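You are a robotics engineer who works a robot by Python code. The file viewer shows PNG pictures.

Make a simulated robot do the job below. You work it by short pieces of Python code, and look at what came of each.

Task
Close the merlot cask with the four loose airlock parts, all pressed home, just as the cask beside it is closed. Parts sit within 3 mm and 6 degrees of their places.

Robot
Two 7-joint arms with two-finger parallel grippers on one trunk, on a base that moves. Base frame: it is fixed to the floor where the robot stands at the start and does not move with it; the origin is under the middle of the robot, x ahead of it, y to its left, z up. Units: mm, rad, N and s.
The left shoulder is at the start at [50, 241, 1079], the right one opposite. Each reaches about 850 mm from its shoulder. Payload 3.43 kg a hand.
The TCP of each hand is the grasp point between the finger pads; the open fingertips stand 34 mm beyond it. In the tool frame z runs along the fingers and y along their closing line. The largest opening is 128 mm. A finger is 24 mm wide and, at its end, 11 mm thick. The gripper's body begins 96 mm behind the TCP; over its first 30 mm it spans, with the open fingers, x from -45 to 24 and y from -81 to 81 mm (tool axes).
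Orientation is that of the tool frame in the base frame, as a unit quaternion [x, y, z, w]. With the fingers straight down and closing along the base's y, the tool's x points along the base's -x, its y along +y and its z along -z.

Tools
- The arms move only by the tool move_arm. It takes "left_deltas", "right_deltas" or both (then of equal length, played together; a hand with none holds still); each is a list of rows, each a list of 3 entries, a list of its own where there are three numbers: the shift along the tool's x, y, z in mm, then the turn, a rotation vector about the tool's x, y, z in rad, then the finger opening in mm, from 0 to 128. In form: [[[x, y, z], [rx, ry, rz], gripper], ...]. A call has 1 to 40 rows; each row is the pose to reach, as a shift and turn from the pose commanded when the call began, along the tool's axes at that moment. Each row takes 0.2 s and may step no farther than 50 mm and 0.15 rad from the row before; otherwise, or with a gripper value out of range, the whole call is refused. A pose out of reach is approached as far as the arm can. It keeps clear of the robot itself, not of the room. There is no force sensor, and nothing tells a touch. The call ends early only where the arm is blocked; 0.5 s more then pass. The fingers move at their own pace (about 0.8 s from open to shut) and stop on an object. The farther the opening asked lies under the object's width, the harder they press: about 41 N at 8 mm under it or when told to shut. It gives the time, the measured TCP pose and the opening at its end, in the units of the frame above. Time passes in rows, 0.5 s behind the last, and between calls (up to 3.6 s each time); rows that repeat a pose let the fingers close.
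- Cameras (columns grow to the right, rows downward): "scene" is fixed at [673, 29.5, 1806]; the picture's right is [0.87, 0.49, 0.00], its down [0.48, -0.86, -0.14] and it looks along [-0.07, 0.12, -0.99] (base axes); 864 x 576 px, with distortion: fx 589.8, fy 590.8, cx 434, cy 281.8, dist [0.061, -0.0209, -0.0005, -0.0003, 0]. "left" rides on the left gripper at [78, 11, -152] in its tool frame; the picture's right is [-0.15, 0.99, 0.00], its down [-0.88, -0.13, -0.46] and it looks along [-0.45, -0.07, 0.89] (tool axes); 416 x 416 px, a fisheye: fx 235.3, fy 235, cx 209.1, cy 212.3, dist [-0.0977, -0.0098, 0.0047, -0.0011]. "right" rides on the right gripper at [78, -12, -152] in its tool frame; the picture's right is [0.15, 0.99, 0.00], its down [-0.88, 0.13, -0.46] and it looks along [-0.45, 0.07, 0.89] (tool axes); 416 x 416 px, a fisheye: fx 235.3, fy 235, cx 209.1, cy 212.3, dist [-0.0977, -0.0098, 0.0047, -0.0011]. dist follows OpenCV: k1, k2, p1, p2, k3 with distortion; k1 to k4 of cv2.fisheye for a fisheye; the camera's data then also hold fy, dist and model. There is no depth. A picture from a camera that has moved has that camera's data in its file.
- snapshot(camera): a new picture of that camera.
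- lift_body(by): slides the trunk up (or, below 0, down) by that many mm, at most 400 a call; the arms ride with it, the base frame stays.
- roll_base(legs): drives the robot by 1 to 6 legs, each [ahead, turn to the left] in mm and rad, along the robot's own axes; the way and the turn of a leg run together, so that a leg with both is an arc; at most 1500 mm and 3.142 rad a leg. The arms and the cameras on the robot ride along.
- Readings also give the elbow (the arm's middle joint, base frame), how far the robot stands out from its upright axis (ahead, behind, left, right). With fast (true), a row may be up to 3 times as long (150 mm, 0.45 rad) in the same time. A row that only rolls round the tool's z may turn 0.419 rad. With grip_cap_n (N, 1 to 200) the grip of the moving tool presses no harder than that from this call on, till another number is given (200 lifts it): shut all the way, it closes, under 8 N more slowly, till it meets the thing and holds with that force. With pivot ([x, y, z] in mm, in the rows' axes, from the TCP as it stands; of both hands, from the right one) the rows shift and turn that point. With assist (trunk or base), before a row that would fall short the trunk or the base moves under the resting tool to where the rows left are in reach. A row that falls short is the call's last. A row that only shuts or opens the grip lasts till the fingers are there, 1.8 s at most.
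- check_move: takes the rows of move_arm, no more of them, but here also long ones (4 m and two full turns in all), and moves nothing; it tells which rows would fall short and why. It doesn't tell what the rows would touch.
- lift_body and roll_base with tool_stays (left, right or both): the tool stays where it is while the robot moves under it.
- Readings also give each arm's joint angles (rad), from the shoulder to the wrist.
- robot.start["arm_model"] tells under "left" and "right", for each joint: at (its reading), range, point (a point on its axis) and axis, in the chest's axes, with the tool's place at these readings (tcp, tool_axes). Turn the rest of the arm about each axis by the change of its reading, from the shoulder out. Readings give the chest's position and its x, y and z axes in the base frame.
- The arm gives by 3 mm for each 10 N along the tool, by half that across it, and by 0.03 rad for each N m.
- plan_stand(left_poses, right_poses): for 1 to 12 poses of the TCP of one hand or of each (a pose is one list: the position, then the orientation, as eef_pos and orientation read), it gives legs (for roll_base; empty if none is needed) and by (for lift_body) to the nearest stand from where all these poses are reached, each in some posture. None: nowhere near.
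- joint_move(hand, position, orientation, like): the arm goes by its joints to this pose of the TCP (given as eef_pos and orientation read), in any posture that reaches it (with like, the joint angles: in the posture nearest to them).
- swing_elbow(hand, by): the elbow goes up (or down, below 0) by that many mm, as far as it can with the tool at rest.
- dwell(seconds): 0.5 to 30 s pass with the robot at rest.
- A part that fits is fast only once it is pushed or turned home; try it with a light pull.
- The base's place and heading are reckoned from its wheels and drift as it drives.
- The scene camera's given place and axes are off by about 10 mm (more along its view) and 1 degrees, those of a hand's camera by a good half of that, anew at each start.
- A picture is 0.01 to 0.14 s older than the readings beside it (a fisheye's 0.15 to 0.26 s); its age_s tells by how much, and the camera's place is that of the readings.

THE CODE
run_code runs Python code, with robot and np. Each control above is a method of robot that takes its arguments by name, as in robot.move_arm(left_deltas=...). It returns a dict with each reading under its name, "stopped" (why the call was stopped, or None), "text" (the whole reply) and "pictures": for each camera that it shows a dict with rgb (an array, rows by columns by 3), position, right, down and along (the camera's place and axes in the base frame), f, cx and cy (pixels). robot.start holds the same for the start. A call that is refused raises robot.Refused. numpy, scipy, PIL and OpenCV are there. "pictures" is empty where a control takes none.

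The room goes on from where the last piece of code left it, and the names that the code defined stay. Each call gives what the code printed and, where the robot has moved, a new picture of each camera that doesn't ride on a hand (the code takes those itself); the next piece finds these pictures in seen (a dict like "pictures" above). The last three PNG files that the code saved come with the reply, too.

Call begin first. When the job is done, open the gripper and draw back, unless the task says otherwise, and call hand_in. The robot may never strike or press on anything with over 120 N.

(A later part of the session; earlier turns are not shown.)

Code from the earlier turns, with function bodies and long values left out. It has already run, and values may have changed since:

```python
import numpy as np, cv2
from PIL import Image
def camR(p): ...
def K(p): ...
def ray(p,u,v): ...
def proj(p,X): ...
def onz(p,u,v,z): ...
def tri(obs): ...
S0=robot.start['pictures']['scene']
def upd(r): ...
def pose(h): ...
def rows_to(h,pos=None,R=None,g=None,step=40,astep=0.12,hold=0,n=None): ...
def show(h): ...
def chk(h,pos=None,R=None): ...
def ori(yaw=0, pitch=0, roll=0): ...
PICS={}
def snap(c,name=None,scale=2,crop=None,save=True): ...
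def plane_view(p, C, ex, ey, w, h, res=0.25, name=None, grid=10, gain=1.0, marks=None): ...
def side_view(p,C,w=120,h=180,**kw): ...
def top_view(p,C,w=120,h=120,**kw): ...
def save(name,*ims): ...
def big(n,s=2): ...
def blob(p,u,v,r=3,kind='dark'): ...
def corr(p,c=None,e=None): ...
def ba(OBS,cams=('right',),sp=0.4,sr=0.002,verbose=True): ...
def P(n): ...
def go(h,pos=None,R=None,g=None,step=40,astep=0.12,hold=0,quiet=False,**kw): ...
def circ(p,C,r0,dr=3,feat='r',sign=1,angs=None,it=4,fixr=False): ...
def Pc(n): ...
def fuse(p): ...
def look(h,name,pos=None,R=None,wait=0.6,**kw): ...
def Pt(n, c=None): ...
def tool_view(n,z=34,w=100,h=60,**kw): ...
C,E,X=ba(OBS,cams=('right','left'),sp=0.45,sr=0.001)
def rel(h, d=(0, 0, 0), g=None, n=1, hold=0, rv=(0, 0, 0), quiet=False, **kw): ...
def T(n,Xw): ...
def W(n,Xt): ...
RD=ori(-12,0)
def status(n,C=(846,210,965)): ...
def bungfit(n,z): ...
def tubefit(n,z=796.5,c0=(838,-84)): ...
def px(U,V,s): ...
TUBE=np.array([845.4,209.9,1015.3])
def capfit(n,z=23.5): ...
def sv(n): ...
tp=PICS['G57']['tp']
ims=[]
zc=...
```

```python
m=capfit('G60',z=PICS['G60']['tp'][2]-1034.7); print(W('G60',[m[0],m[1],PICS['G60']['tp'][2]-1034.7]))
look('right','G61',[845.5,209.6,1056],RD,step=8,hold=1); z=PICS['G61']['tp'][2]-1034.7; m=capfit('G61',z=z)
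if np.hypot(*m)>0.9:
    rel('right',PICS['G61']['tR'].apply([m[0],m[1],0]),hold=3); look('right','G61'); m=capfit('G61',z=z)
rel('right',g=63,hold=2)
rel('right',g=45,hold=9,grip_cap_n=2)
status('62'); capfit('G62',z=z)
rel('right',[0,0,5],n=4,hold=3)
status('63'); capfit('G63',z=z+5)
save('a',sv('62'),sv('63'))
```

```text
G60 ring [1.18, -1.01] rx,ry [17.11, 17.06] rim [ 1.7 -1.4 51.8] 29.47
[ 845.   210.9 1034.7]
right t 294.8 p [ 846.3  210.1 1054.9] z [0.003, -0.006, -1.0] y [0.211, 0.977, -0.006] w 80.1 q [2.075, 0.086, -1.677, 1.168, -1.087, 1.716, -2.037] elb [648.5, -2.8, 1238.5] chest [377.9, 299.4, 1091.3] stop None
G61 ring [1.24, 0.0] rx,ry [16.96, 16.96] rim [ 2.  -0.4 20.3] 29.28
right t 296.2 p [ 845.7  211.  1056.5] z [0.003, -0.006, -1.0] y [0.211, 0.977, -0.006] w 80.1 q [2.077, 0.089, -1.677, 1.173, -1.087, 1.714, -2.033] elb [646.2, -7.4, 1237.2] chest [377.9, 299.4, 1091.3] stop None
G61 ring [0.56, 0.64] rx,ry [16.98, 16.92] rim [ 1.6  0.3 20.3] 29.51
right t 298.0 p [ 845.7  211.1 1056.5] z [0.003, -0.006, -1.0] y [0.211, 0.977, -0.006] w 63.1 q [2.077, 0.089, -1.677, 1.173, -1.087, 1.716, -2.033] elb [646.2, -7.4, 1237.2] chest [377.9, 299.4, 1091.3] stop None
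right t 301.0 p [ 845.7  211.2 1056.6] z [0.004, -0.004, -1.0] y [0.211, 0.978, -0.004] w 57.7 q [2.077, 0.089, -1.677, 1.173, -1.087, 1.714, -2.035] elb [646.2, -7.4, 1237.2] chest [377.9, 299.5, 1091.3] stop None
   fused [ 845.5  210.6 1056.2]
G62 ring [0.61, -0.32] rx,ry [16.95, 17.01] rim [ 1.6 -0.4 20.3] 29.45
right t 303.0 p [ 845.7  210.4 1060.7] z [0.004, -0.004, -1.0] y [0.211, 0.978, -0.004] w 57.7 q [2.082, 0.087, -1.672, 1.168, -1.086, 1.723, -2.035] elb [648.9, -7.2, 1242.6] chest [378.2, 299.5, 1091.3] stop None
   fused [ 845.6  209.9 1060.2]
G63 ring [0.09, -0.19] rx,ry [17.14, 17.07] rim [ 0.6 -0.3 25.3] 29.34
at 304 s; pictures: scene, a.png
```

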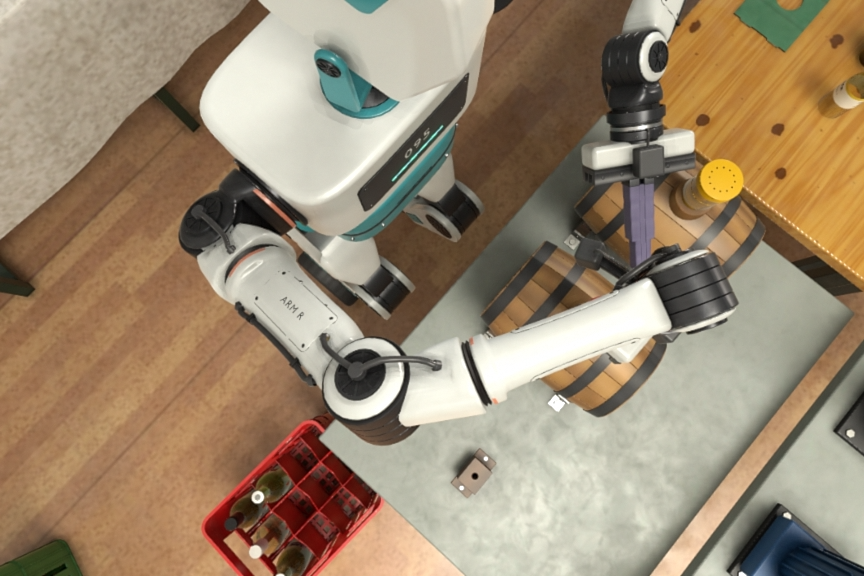

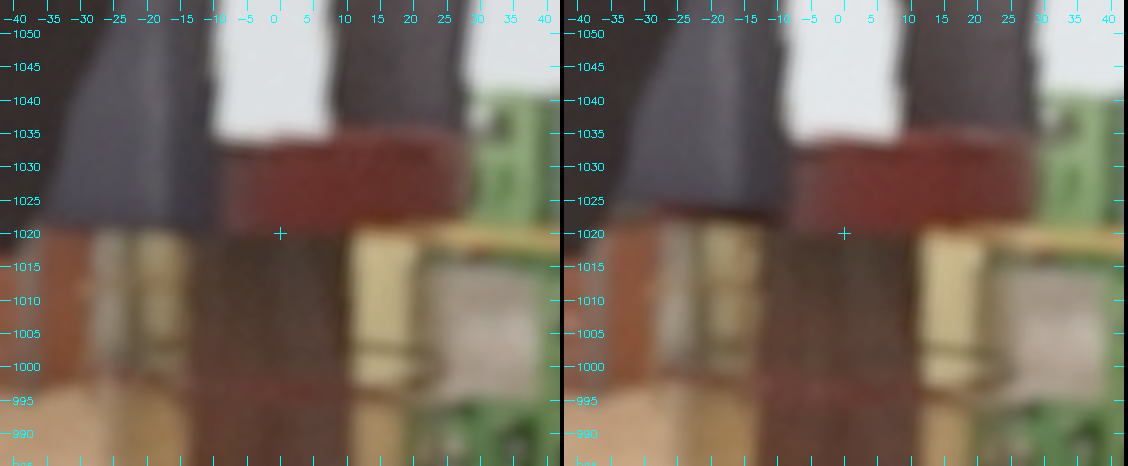

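```python
rel('right',g=100,hold=4,grip_cap_n=200)
rel('right',[0,0,50],n=4)
go('right',[800,90,1110],RD,g=128)
look('left','Z0')
go('left',[800,350,1120],ori(-45,40))
look('left','Z1',[830,330,1130],ori(-25,35))
go('left',[780,470,1180],ori(-20,5),g=128)
chk('right',[770,150,1060],ori(20,55))
look('right','Z2',[770,150,1060],ori(20,55))
A=[845.5,209.8,985]; Rf=[X['ref'][0],X['ref'][1],985]
save('a',side_view(Pc('Z0'),A,80,120,res=0.19,grid=5,gain=1.3),side_view(Pc('B5'),Rf,80,120,res=0.19,grid=5,gain=1.5),side_view(Pc('Z2'),A,80,120,res=0.19,grid=5,gain=1.2),side_view(Pc('Z2'),Rf,80,120,res=0.19,grid=5,gain=1.2))
save('b',np.ascontiguousarray(big('Z1')[::-1,::-1]),np.ascontiguousarray(big('Z2')[::-1,::-1]))
```

```text
right t 305.3 p [ 846.2  209.3 1060.8] z [-0.001, -0.006, -1.0] y [0.211, 0.977, -0.006] w 99.9 q [2.084, 0.086, -1.672, 1.162, -1.084, 1.724, -2.037] elb [647.6, -9.0, 1241.9] chest [377.9, 299.4, 1091.3] stop None
right t 306.5 p [ 845.1  210.4 1110.7] z [-0.0, -0.004, -1.0] y [0.211, 0.978, -0.004] w 99.9 q [2.145, 0.037, -1.63, 1.016, -1.058, 1.836, -2.094] elb [635.8, 8.2, 1260.5] chest [377.8, 299.5, 1091.3] stop None
right t 307.7 p [ 799.7   87.8 1110. ] z [0.01, -0.001, -1.0] y [0.203, 0.979, 0.001] w 127.9 q [2.192, 0.452, -1.658, 1.415, -1.045, 1.829, -2.124] elb [586.5, -108.2, 1256.1] chest [377.9, 299.5, 1090.9] stop None
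left t 309.5 p [ 800.8  350.9 1119.4] z [0.451, -0.46, -0.765] y [0.713, 0.701, -0.001] w 0.0 q [2.482, 0.995, -1.761, 2.208, -1.255, 1.185, -2.457] elb [638.5, 746.6, 1234.1] chest [377.9, 299.5, 1090.9] stop None
left t 310.7 p [ 829.   330.6 1132. ] z [0.517, -0.236, -0.823] y [0.415, 0.91, 0.001] w 0.0 q [2.543, 0.705, -1.836, 2.018, -1.274, 1.312, -2.084] elb [653.3, 680.4, 1290.7] chest [378.3, 298.6, 1090.2] stop None
left t 312.7 p [ 780.1  468.8 1179.3] z [0.089, -0.038, -0.995] y [0.341, 0.94, -0.005] w 127.9 q [2.62, 0.836, -1.848, 1.7, -0.867, 1.915, -2.386] elb [630.2, 717.2, 1277.5] chest [378.6, 300.0, 1091.2] stop None
every row is in reach
right t 315.2 p [ 769.5  152.4 1058.3] z [0.768, 0.279, -0.577] y [-0.339, 0.941, 0.004] w 127.9 q [2.107, 0.885, -1.62, 2.48, -1.97, 1.112, -1.866] elb [515.5, -208.5, 1197.5] chest [378.6, 299.8, 1090.7] stop None
at 316 s; pictures: scene, a.png, b.png
```

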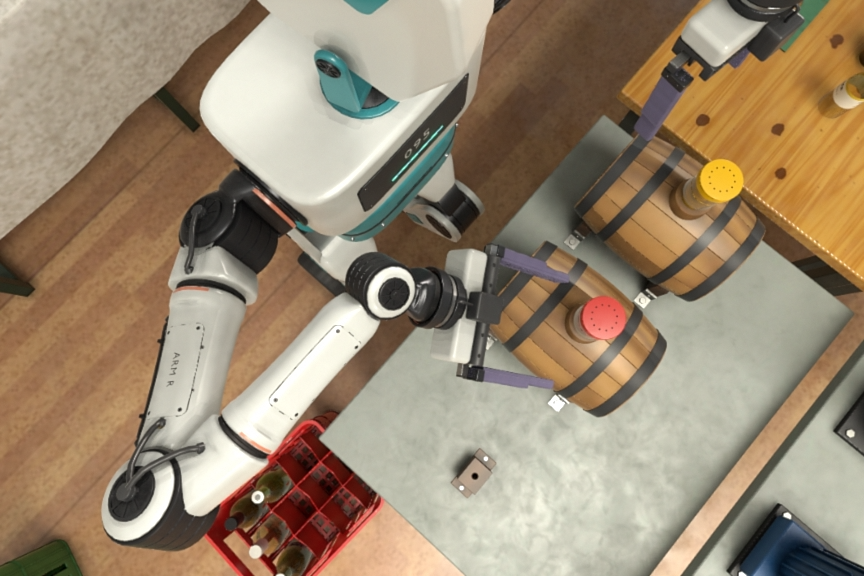

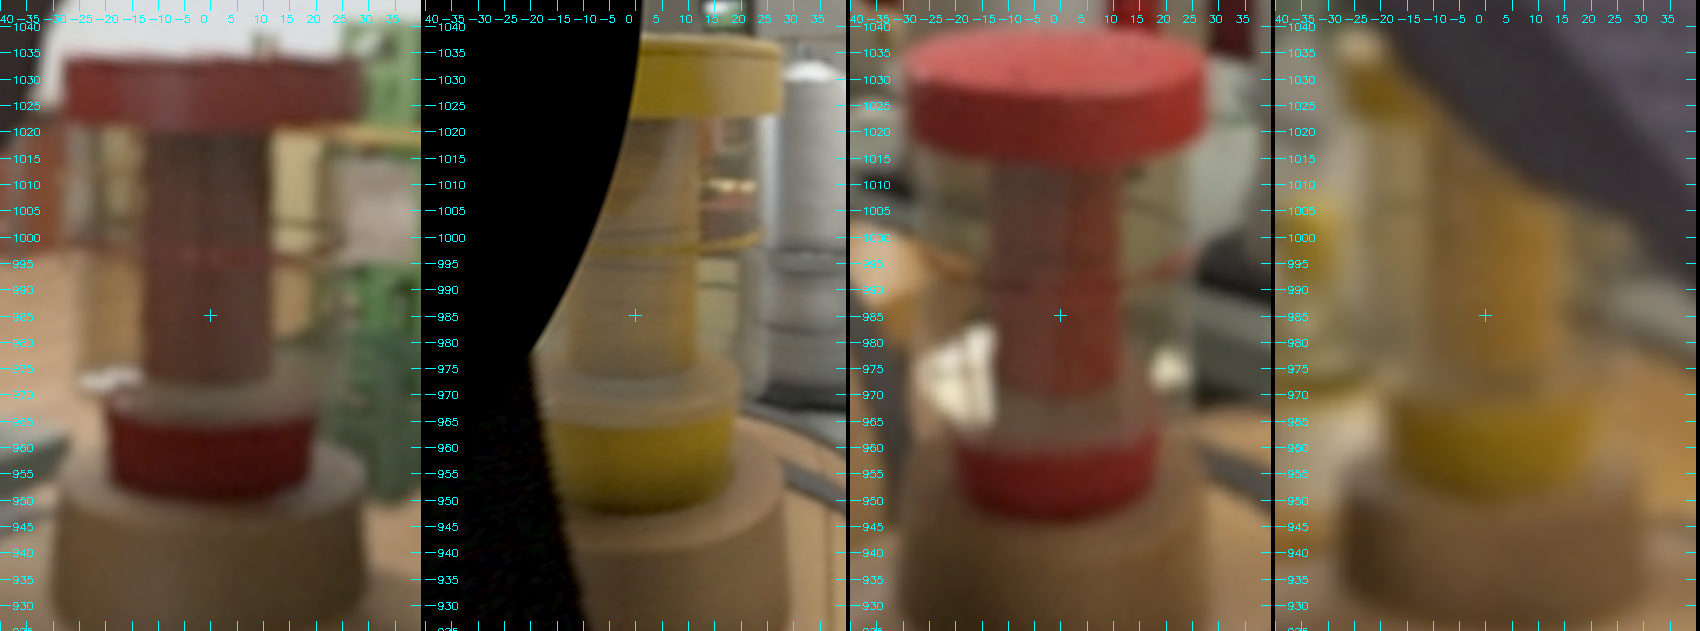

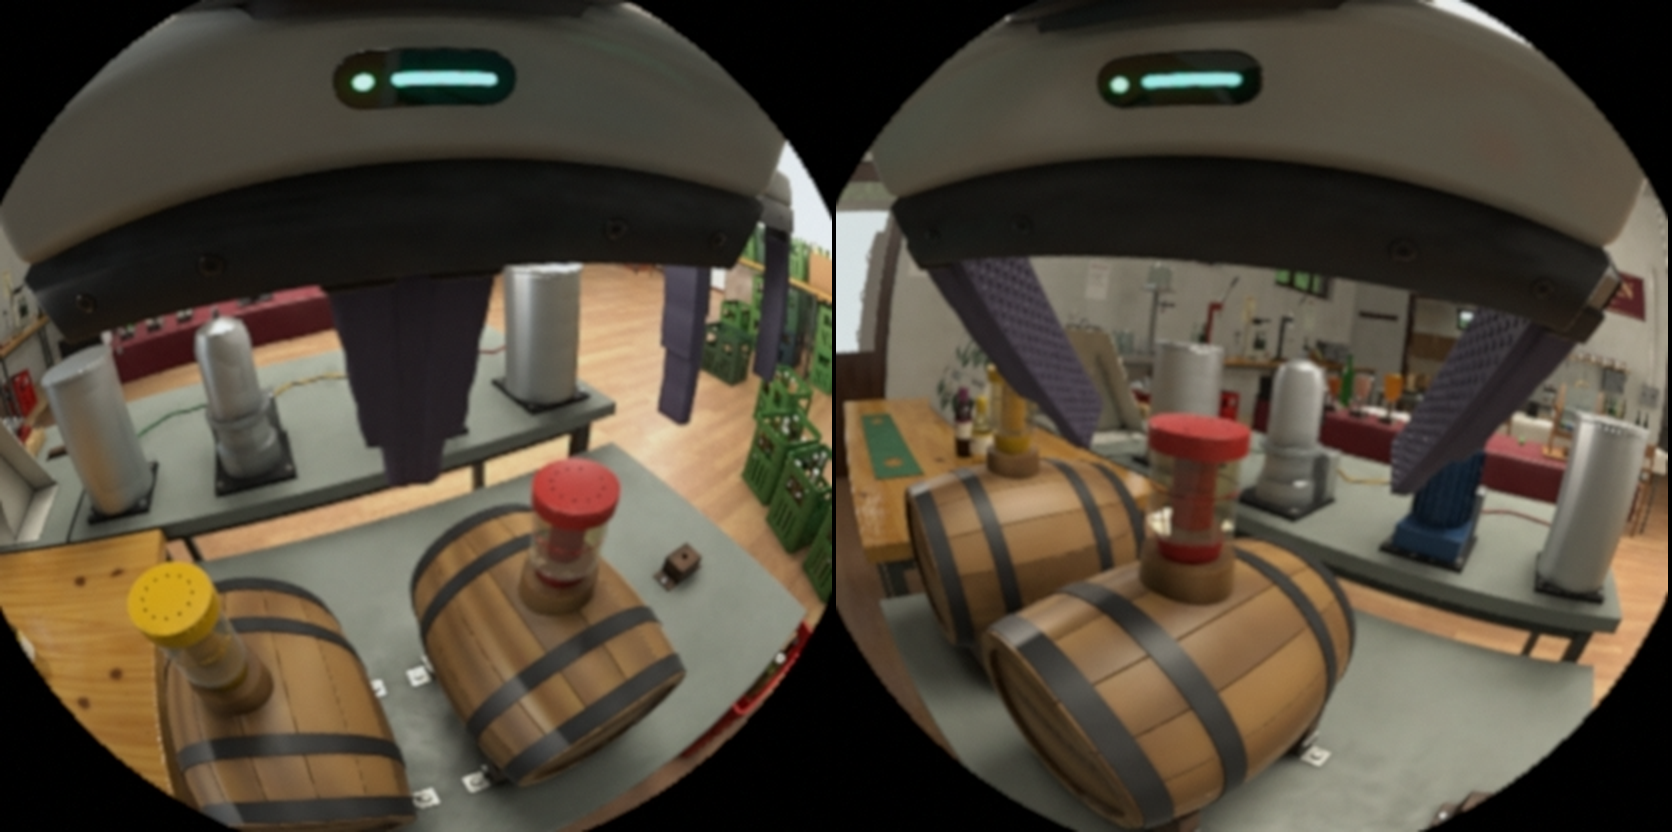

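```python
go('right',[740,60,1120],ori(0,20))
go('right',[680,-20,1150],RD)
go('left',[720,480,1180],ori(-12,0))
upd(robot.dwell(seconds=3))
s=robot.snapshot(camera='scene')['pictures']['scene']
a=np.array(Image.fromarray(S0['rgb']).crop((300,60,864,576)).resize((846,774),Image.LANCZOS)); b=np.array(Image.fromarray(s['rgb']).crop((300,60,864,576)).resize((846,774),Image.LANCZOS))
save('a',a,b)
for n in ('Z1',):
    print('red',circ(Pc(n),[845.5,209.8,1034.7],29,3,'red',-1,angs=np.arange(-170,-10,6)))
    print('yellow',circ(Pc(n),[892.2,456,1034.7],29,3,'yel',-1,angs=np.arange(-60,100,6)))
save('b',top_view(Pc('Z1'),[845.5,209.8,1034.7],80,80,res=0.125,grid=5),top_view(Pc('Z1'),[892.2,456,1034.7],80,80,res=0.125,grid=5))
```

```text
right t 317.4 p [ 739.    57.8 1121.4] z [0.344, 0.003, -0.939] y [0.003, 1.0, 0.005] w 127.9 q [2.335, 0.794, -1.59, 1.95, -1.162, 1.655, -2.138] elb [503.0, -182.5, 1249.6] chest [378.7, 300.0, 1091.0] stop None
right t 318.7 p [ 681.7  -17.4 1150.3] z [0.0, 0.0, -1.0] y [0.207, 0.978, 0.0] w 127.9 q [2.494, 0.855, -1.785, 1.723, -0.885, 1.957, -2.19] elb [468.9, -187.6, 1263.5] chest [378.1, 299.3, 1090.0] stop None
left t 319.6 p [ 718.5  477.5 1180.5] z [-0.002, 0.002, -1.0] y [0.209, 0.978, 0.002] w 127.9 q [2.73, 0.86, -1.883, 1.805, -0.7, 1.967, -2.149] elb [612.4, 725.9, 1288.3] chest [378.7, 300.2, 1091.0] stop None
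red (array([ 845. ,  211.2, 1034.7]), np.float64(28.34531657552352), np.float64(0.14881678264045917))
yellow (array([ 895.8,  456.9, 1034.7]), np.float64(28.90035271790849), np.float64(0.10190092491430391))
at 323 s; pictures: scene, a.png, b.png
```

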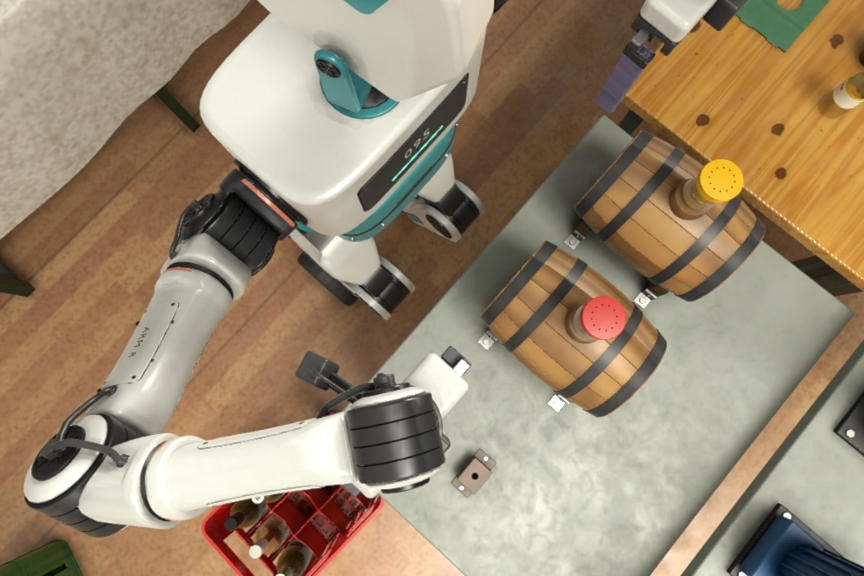

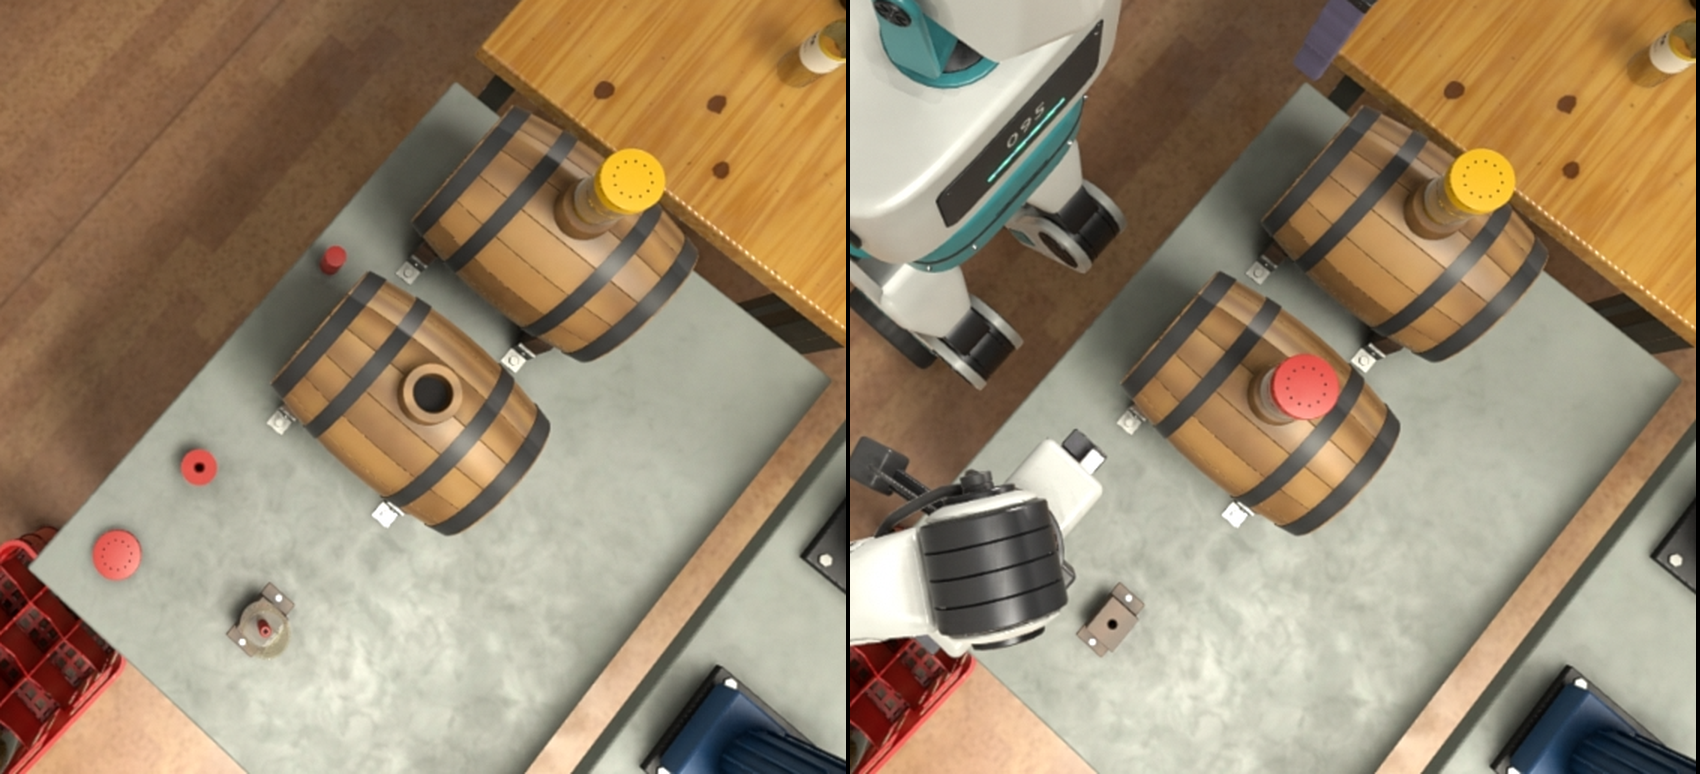

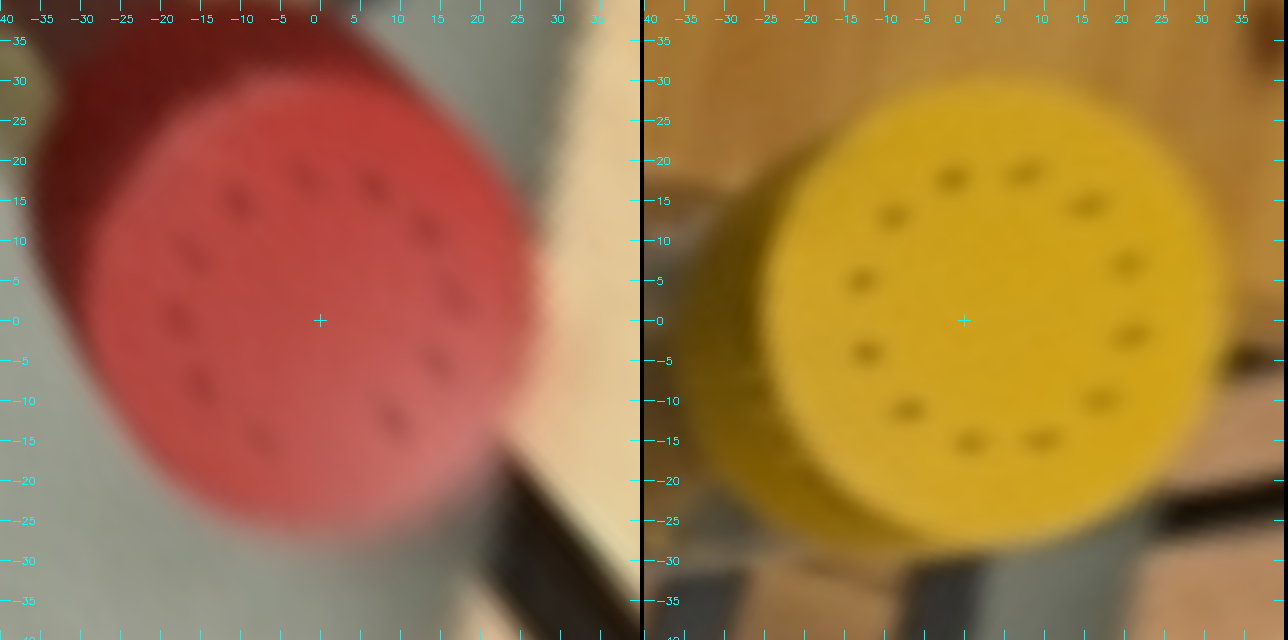

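Request:
hand_in()

```text
Handed in.
```

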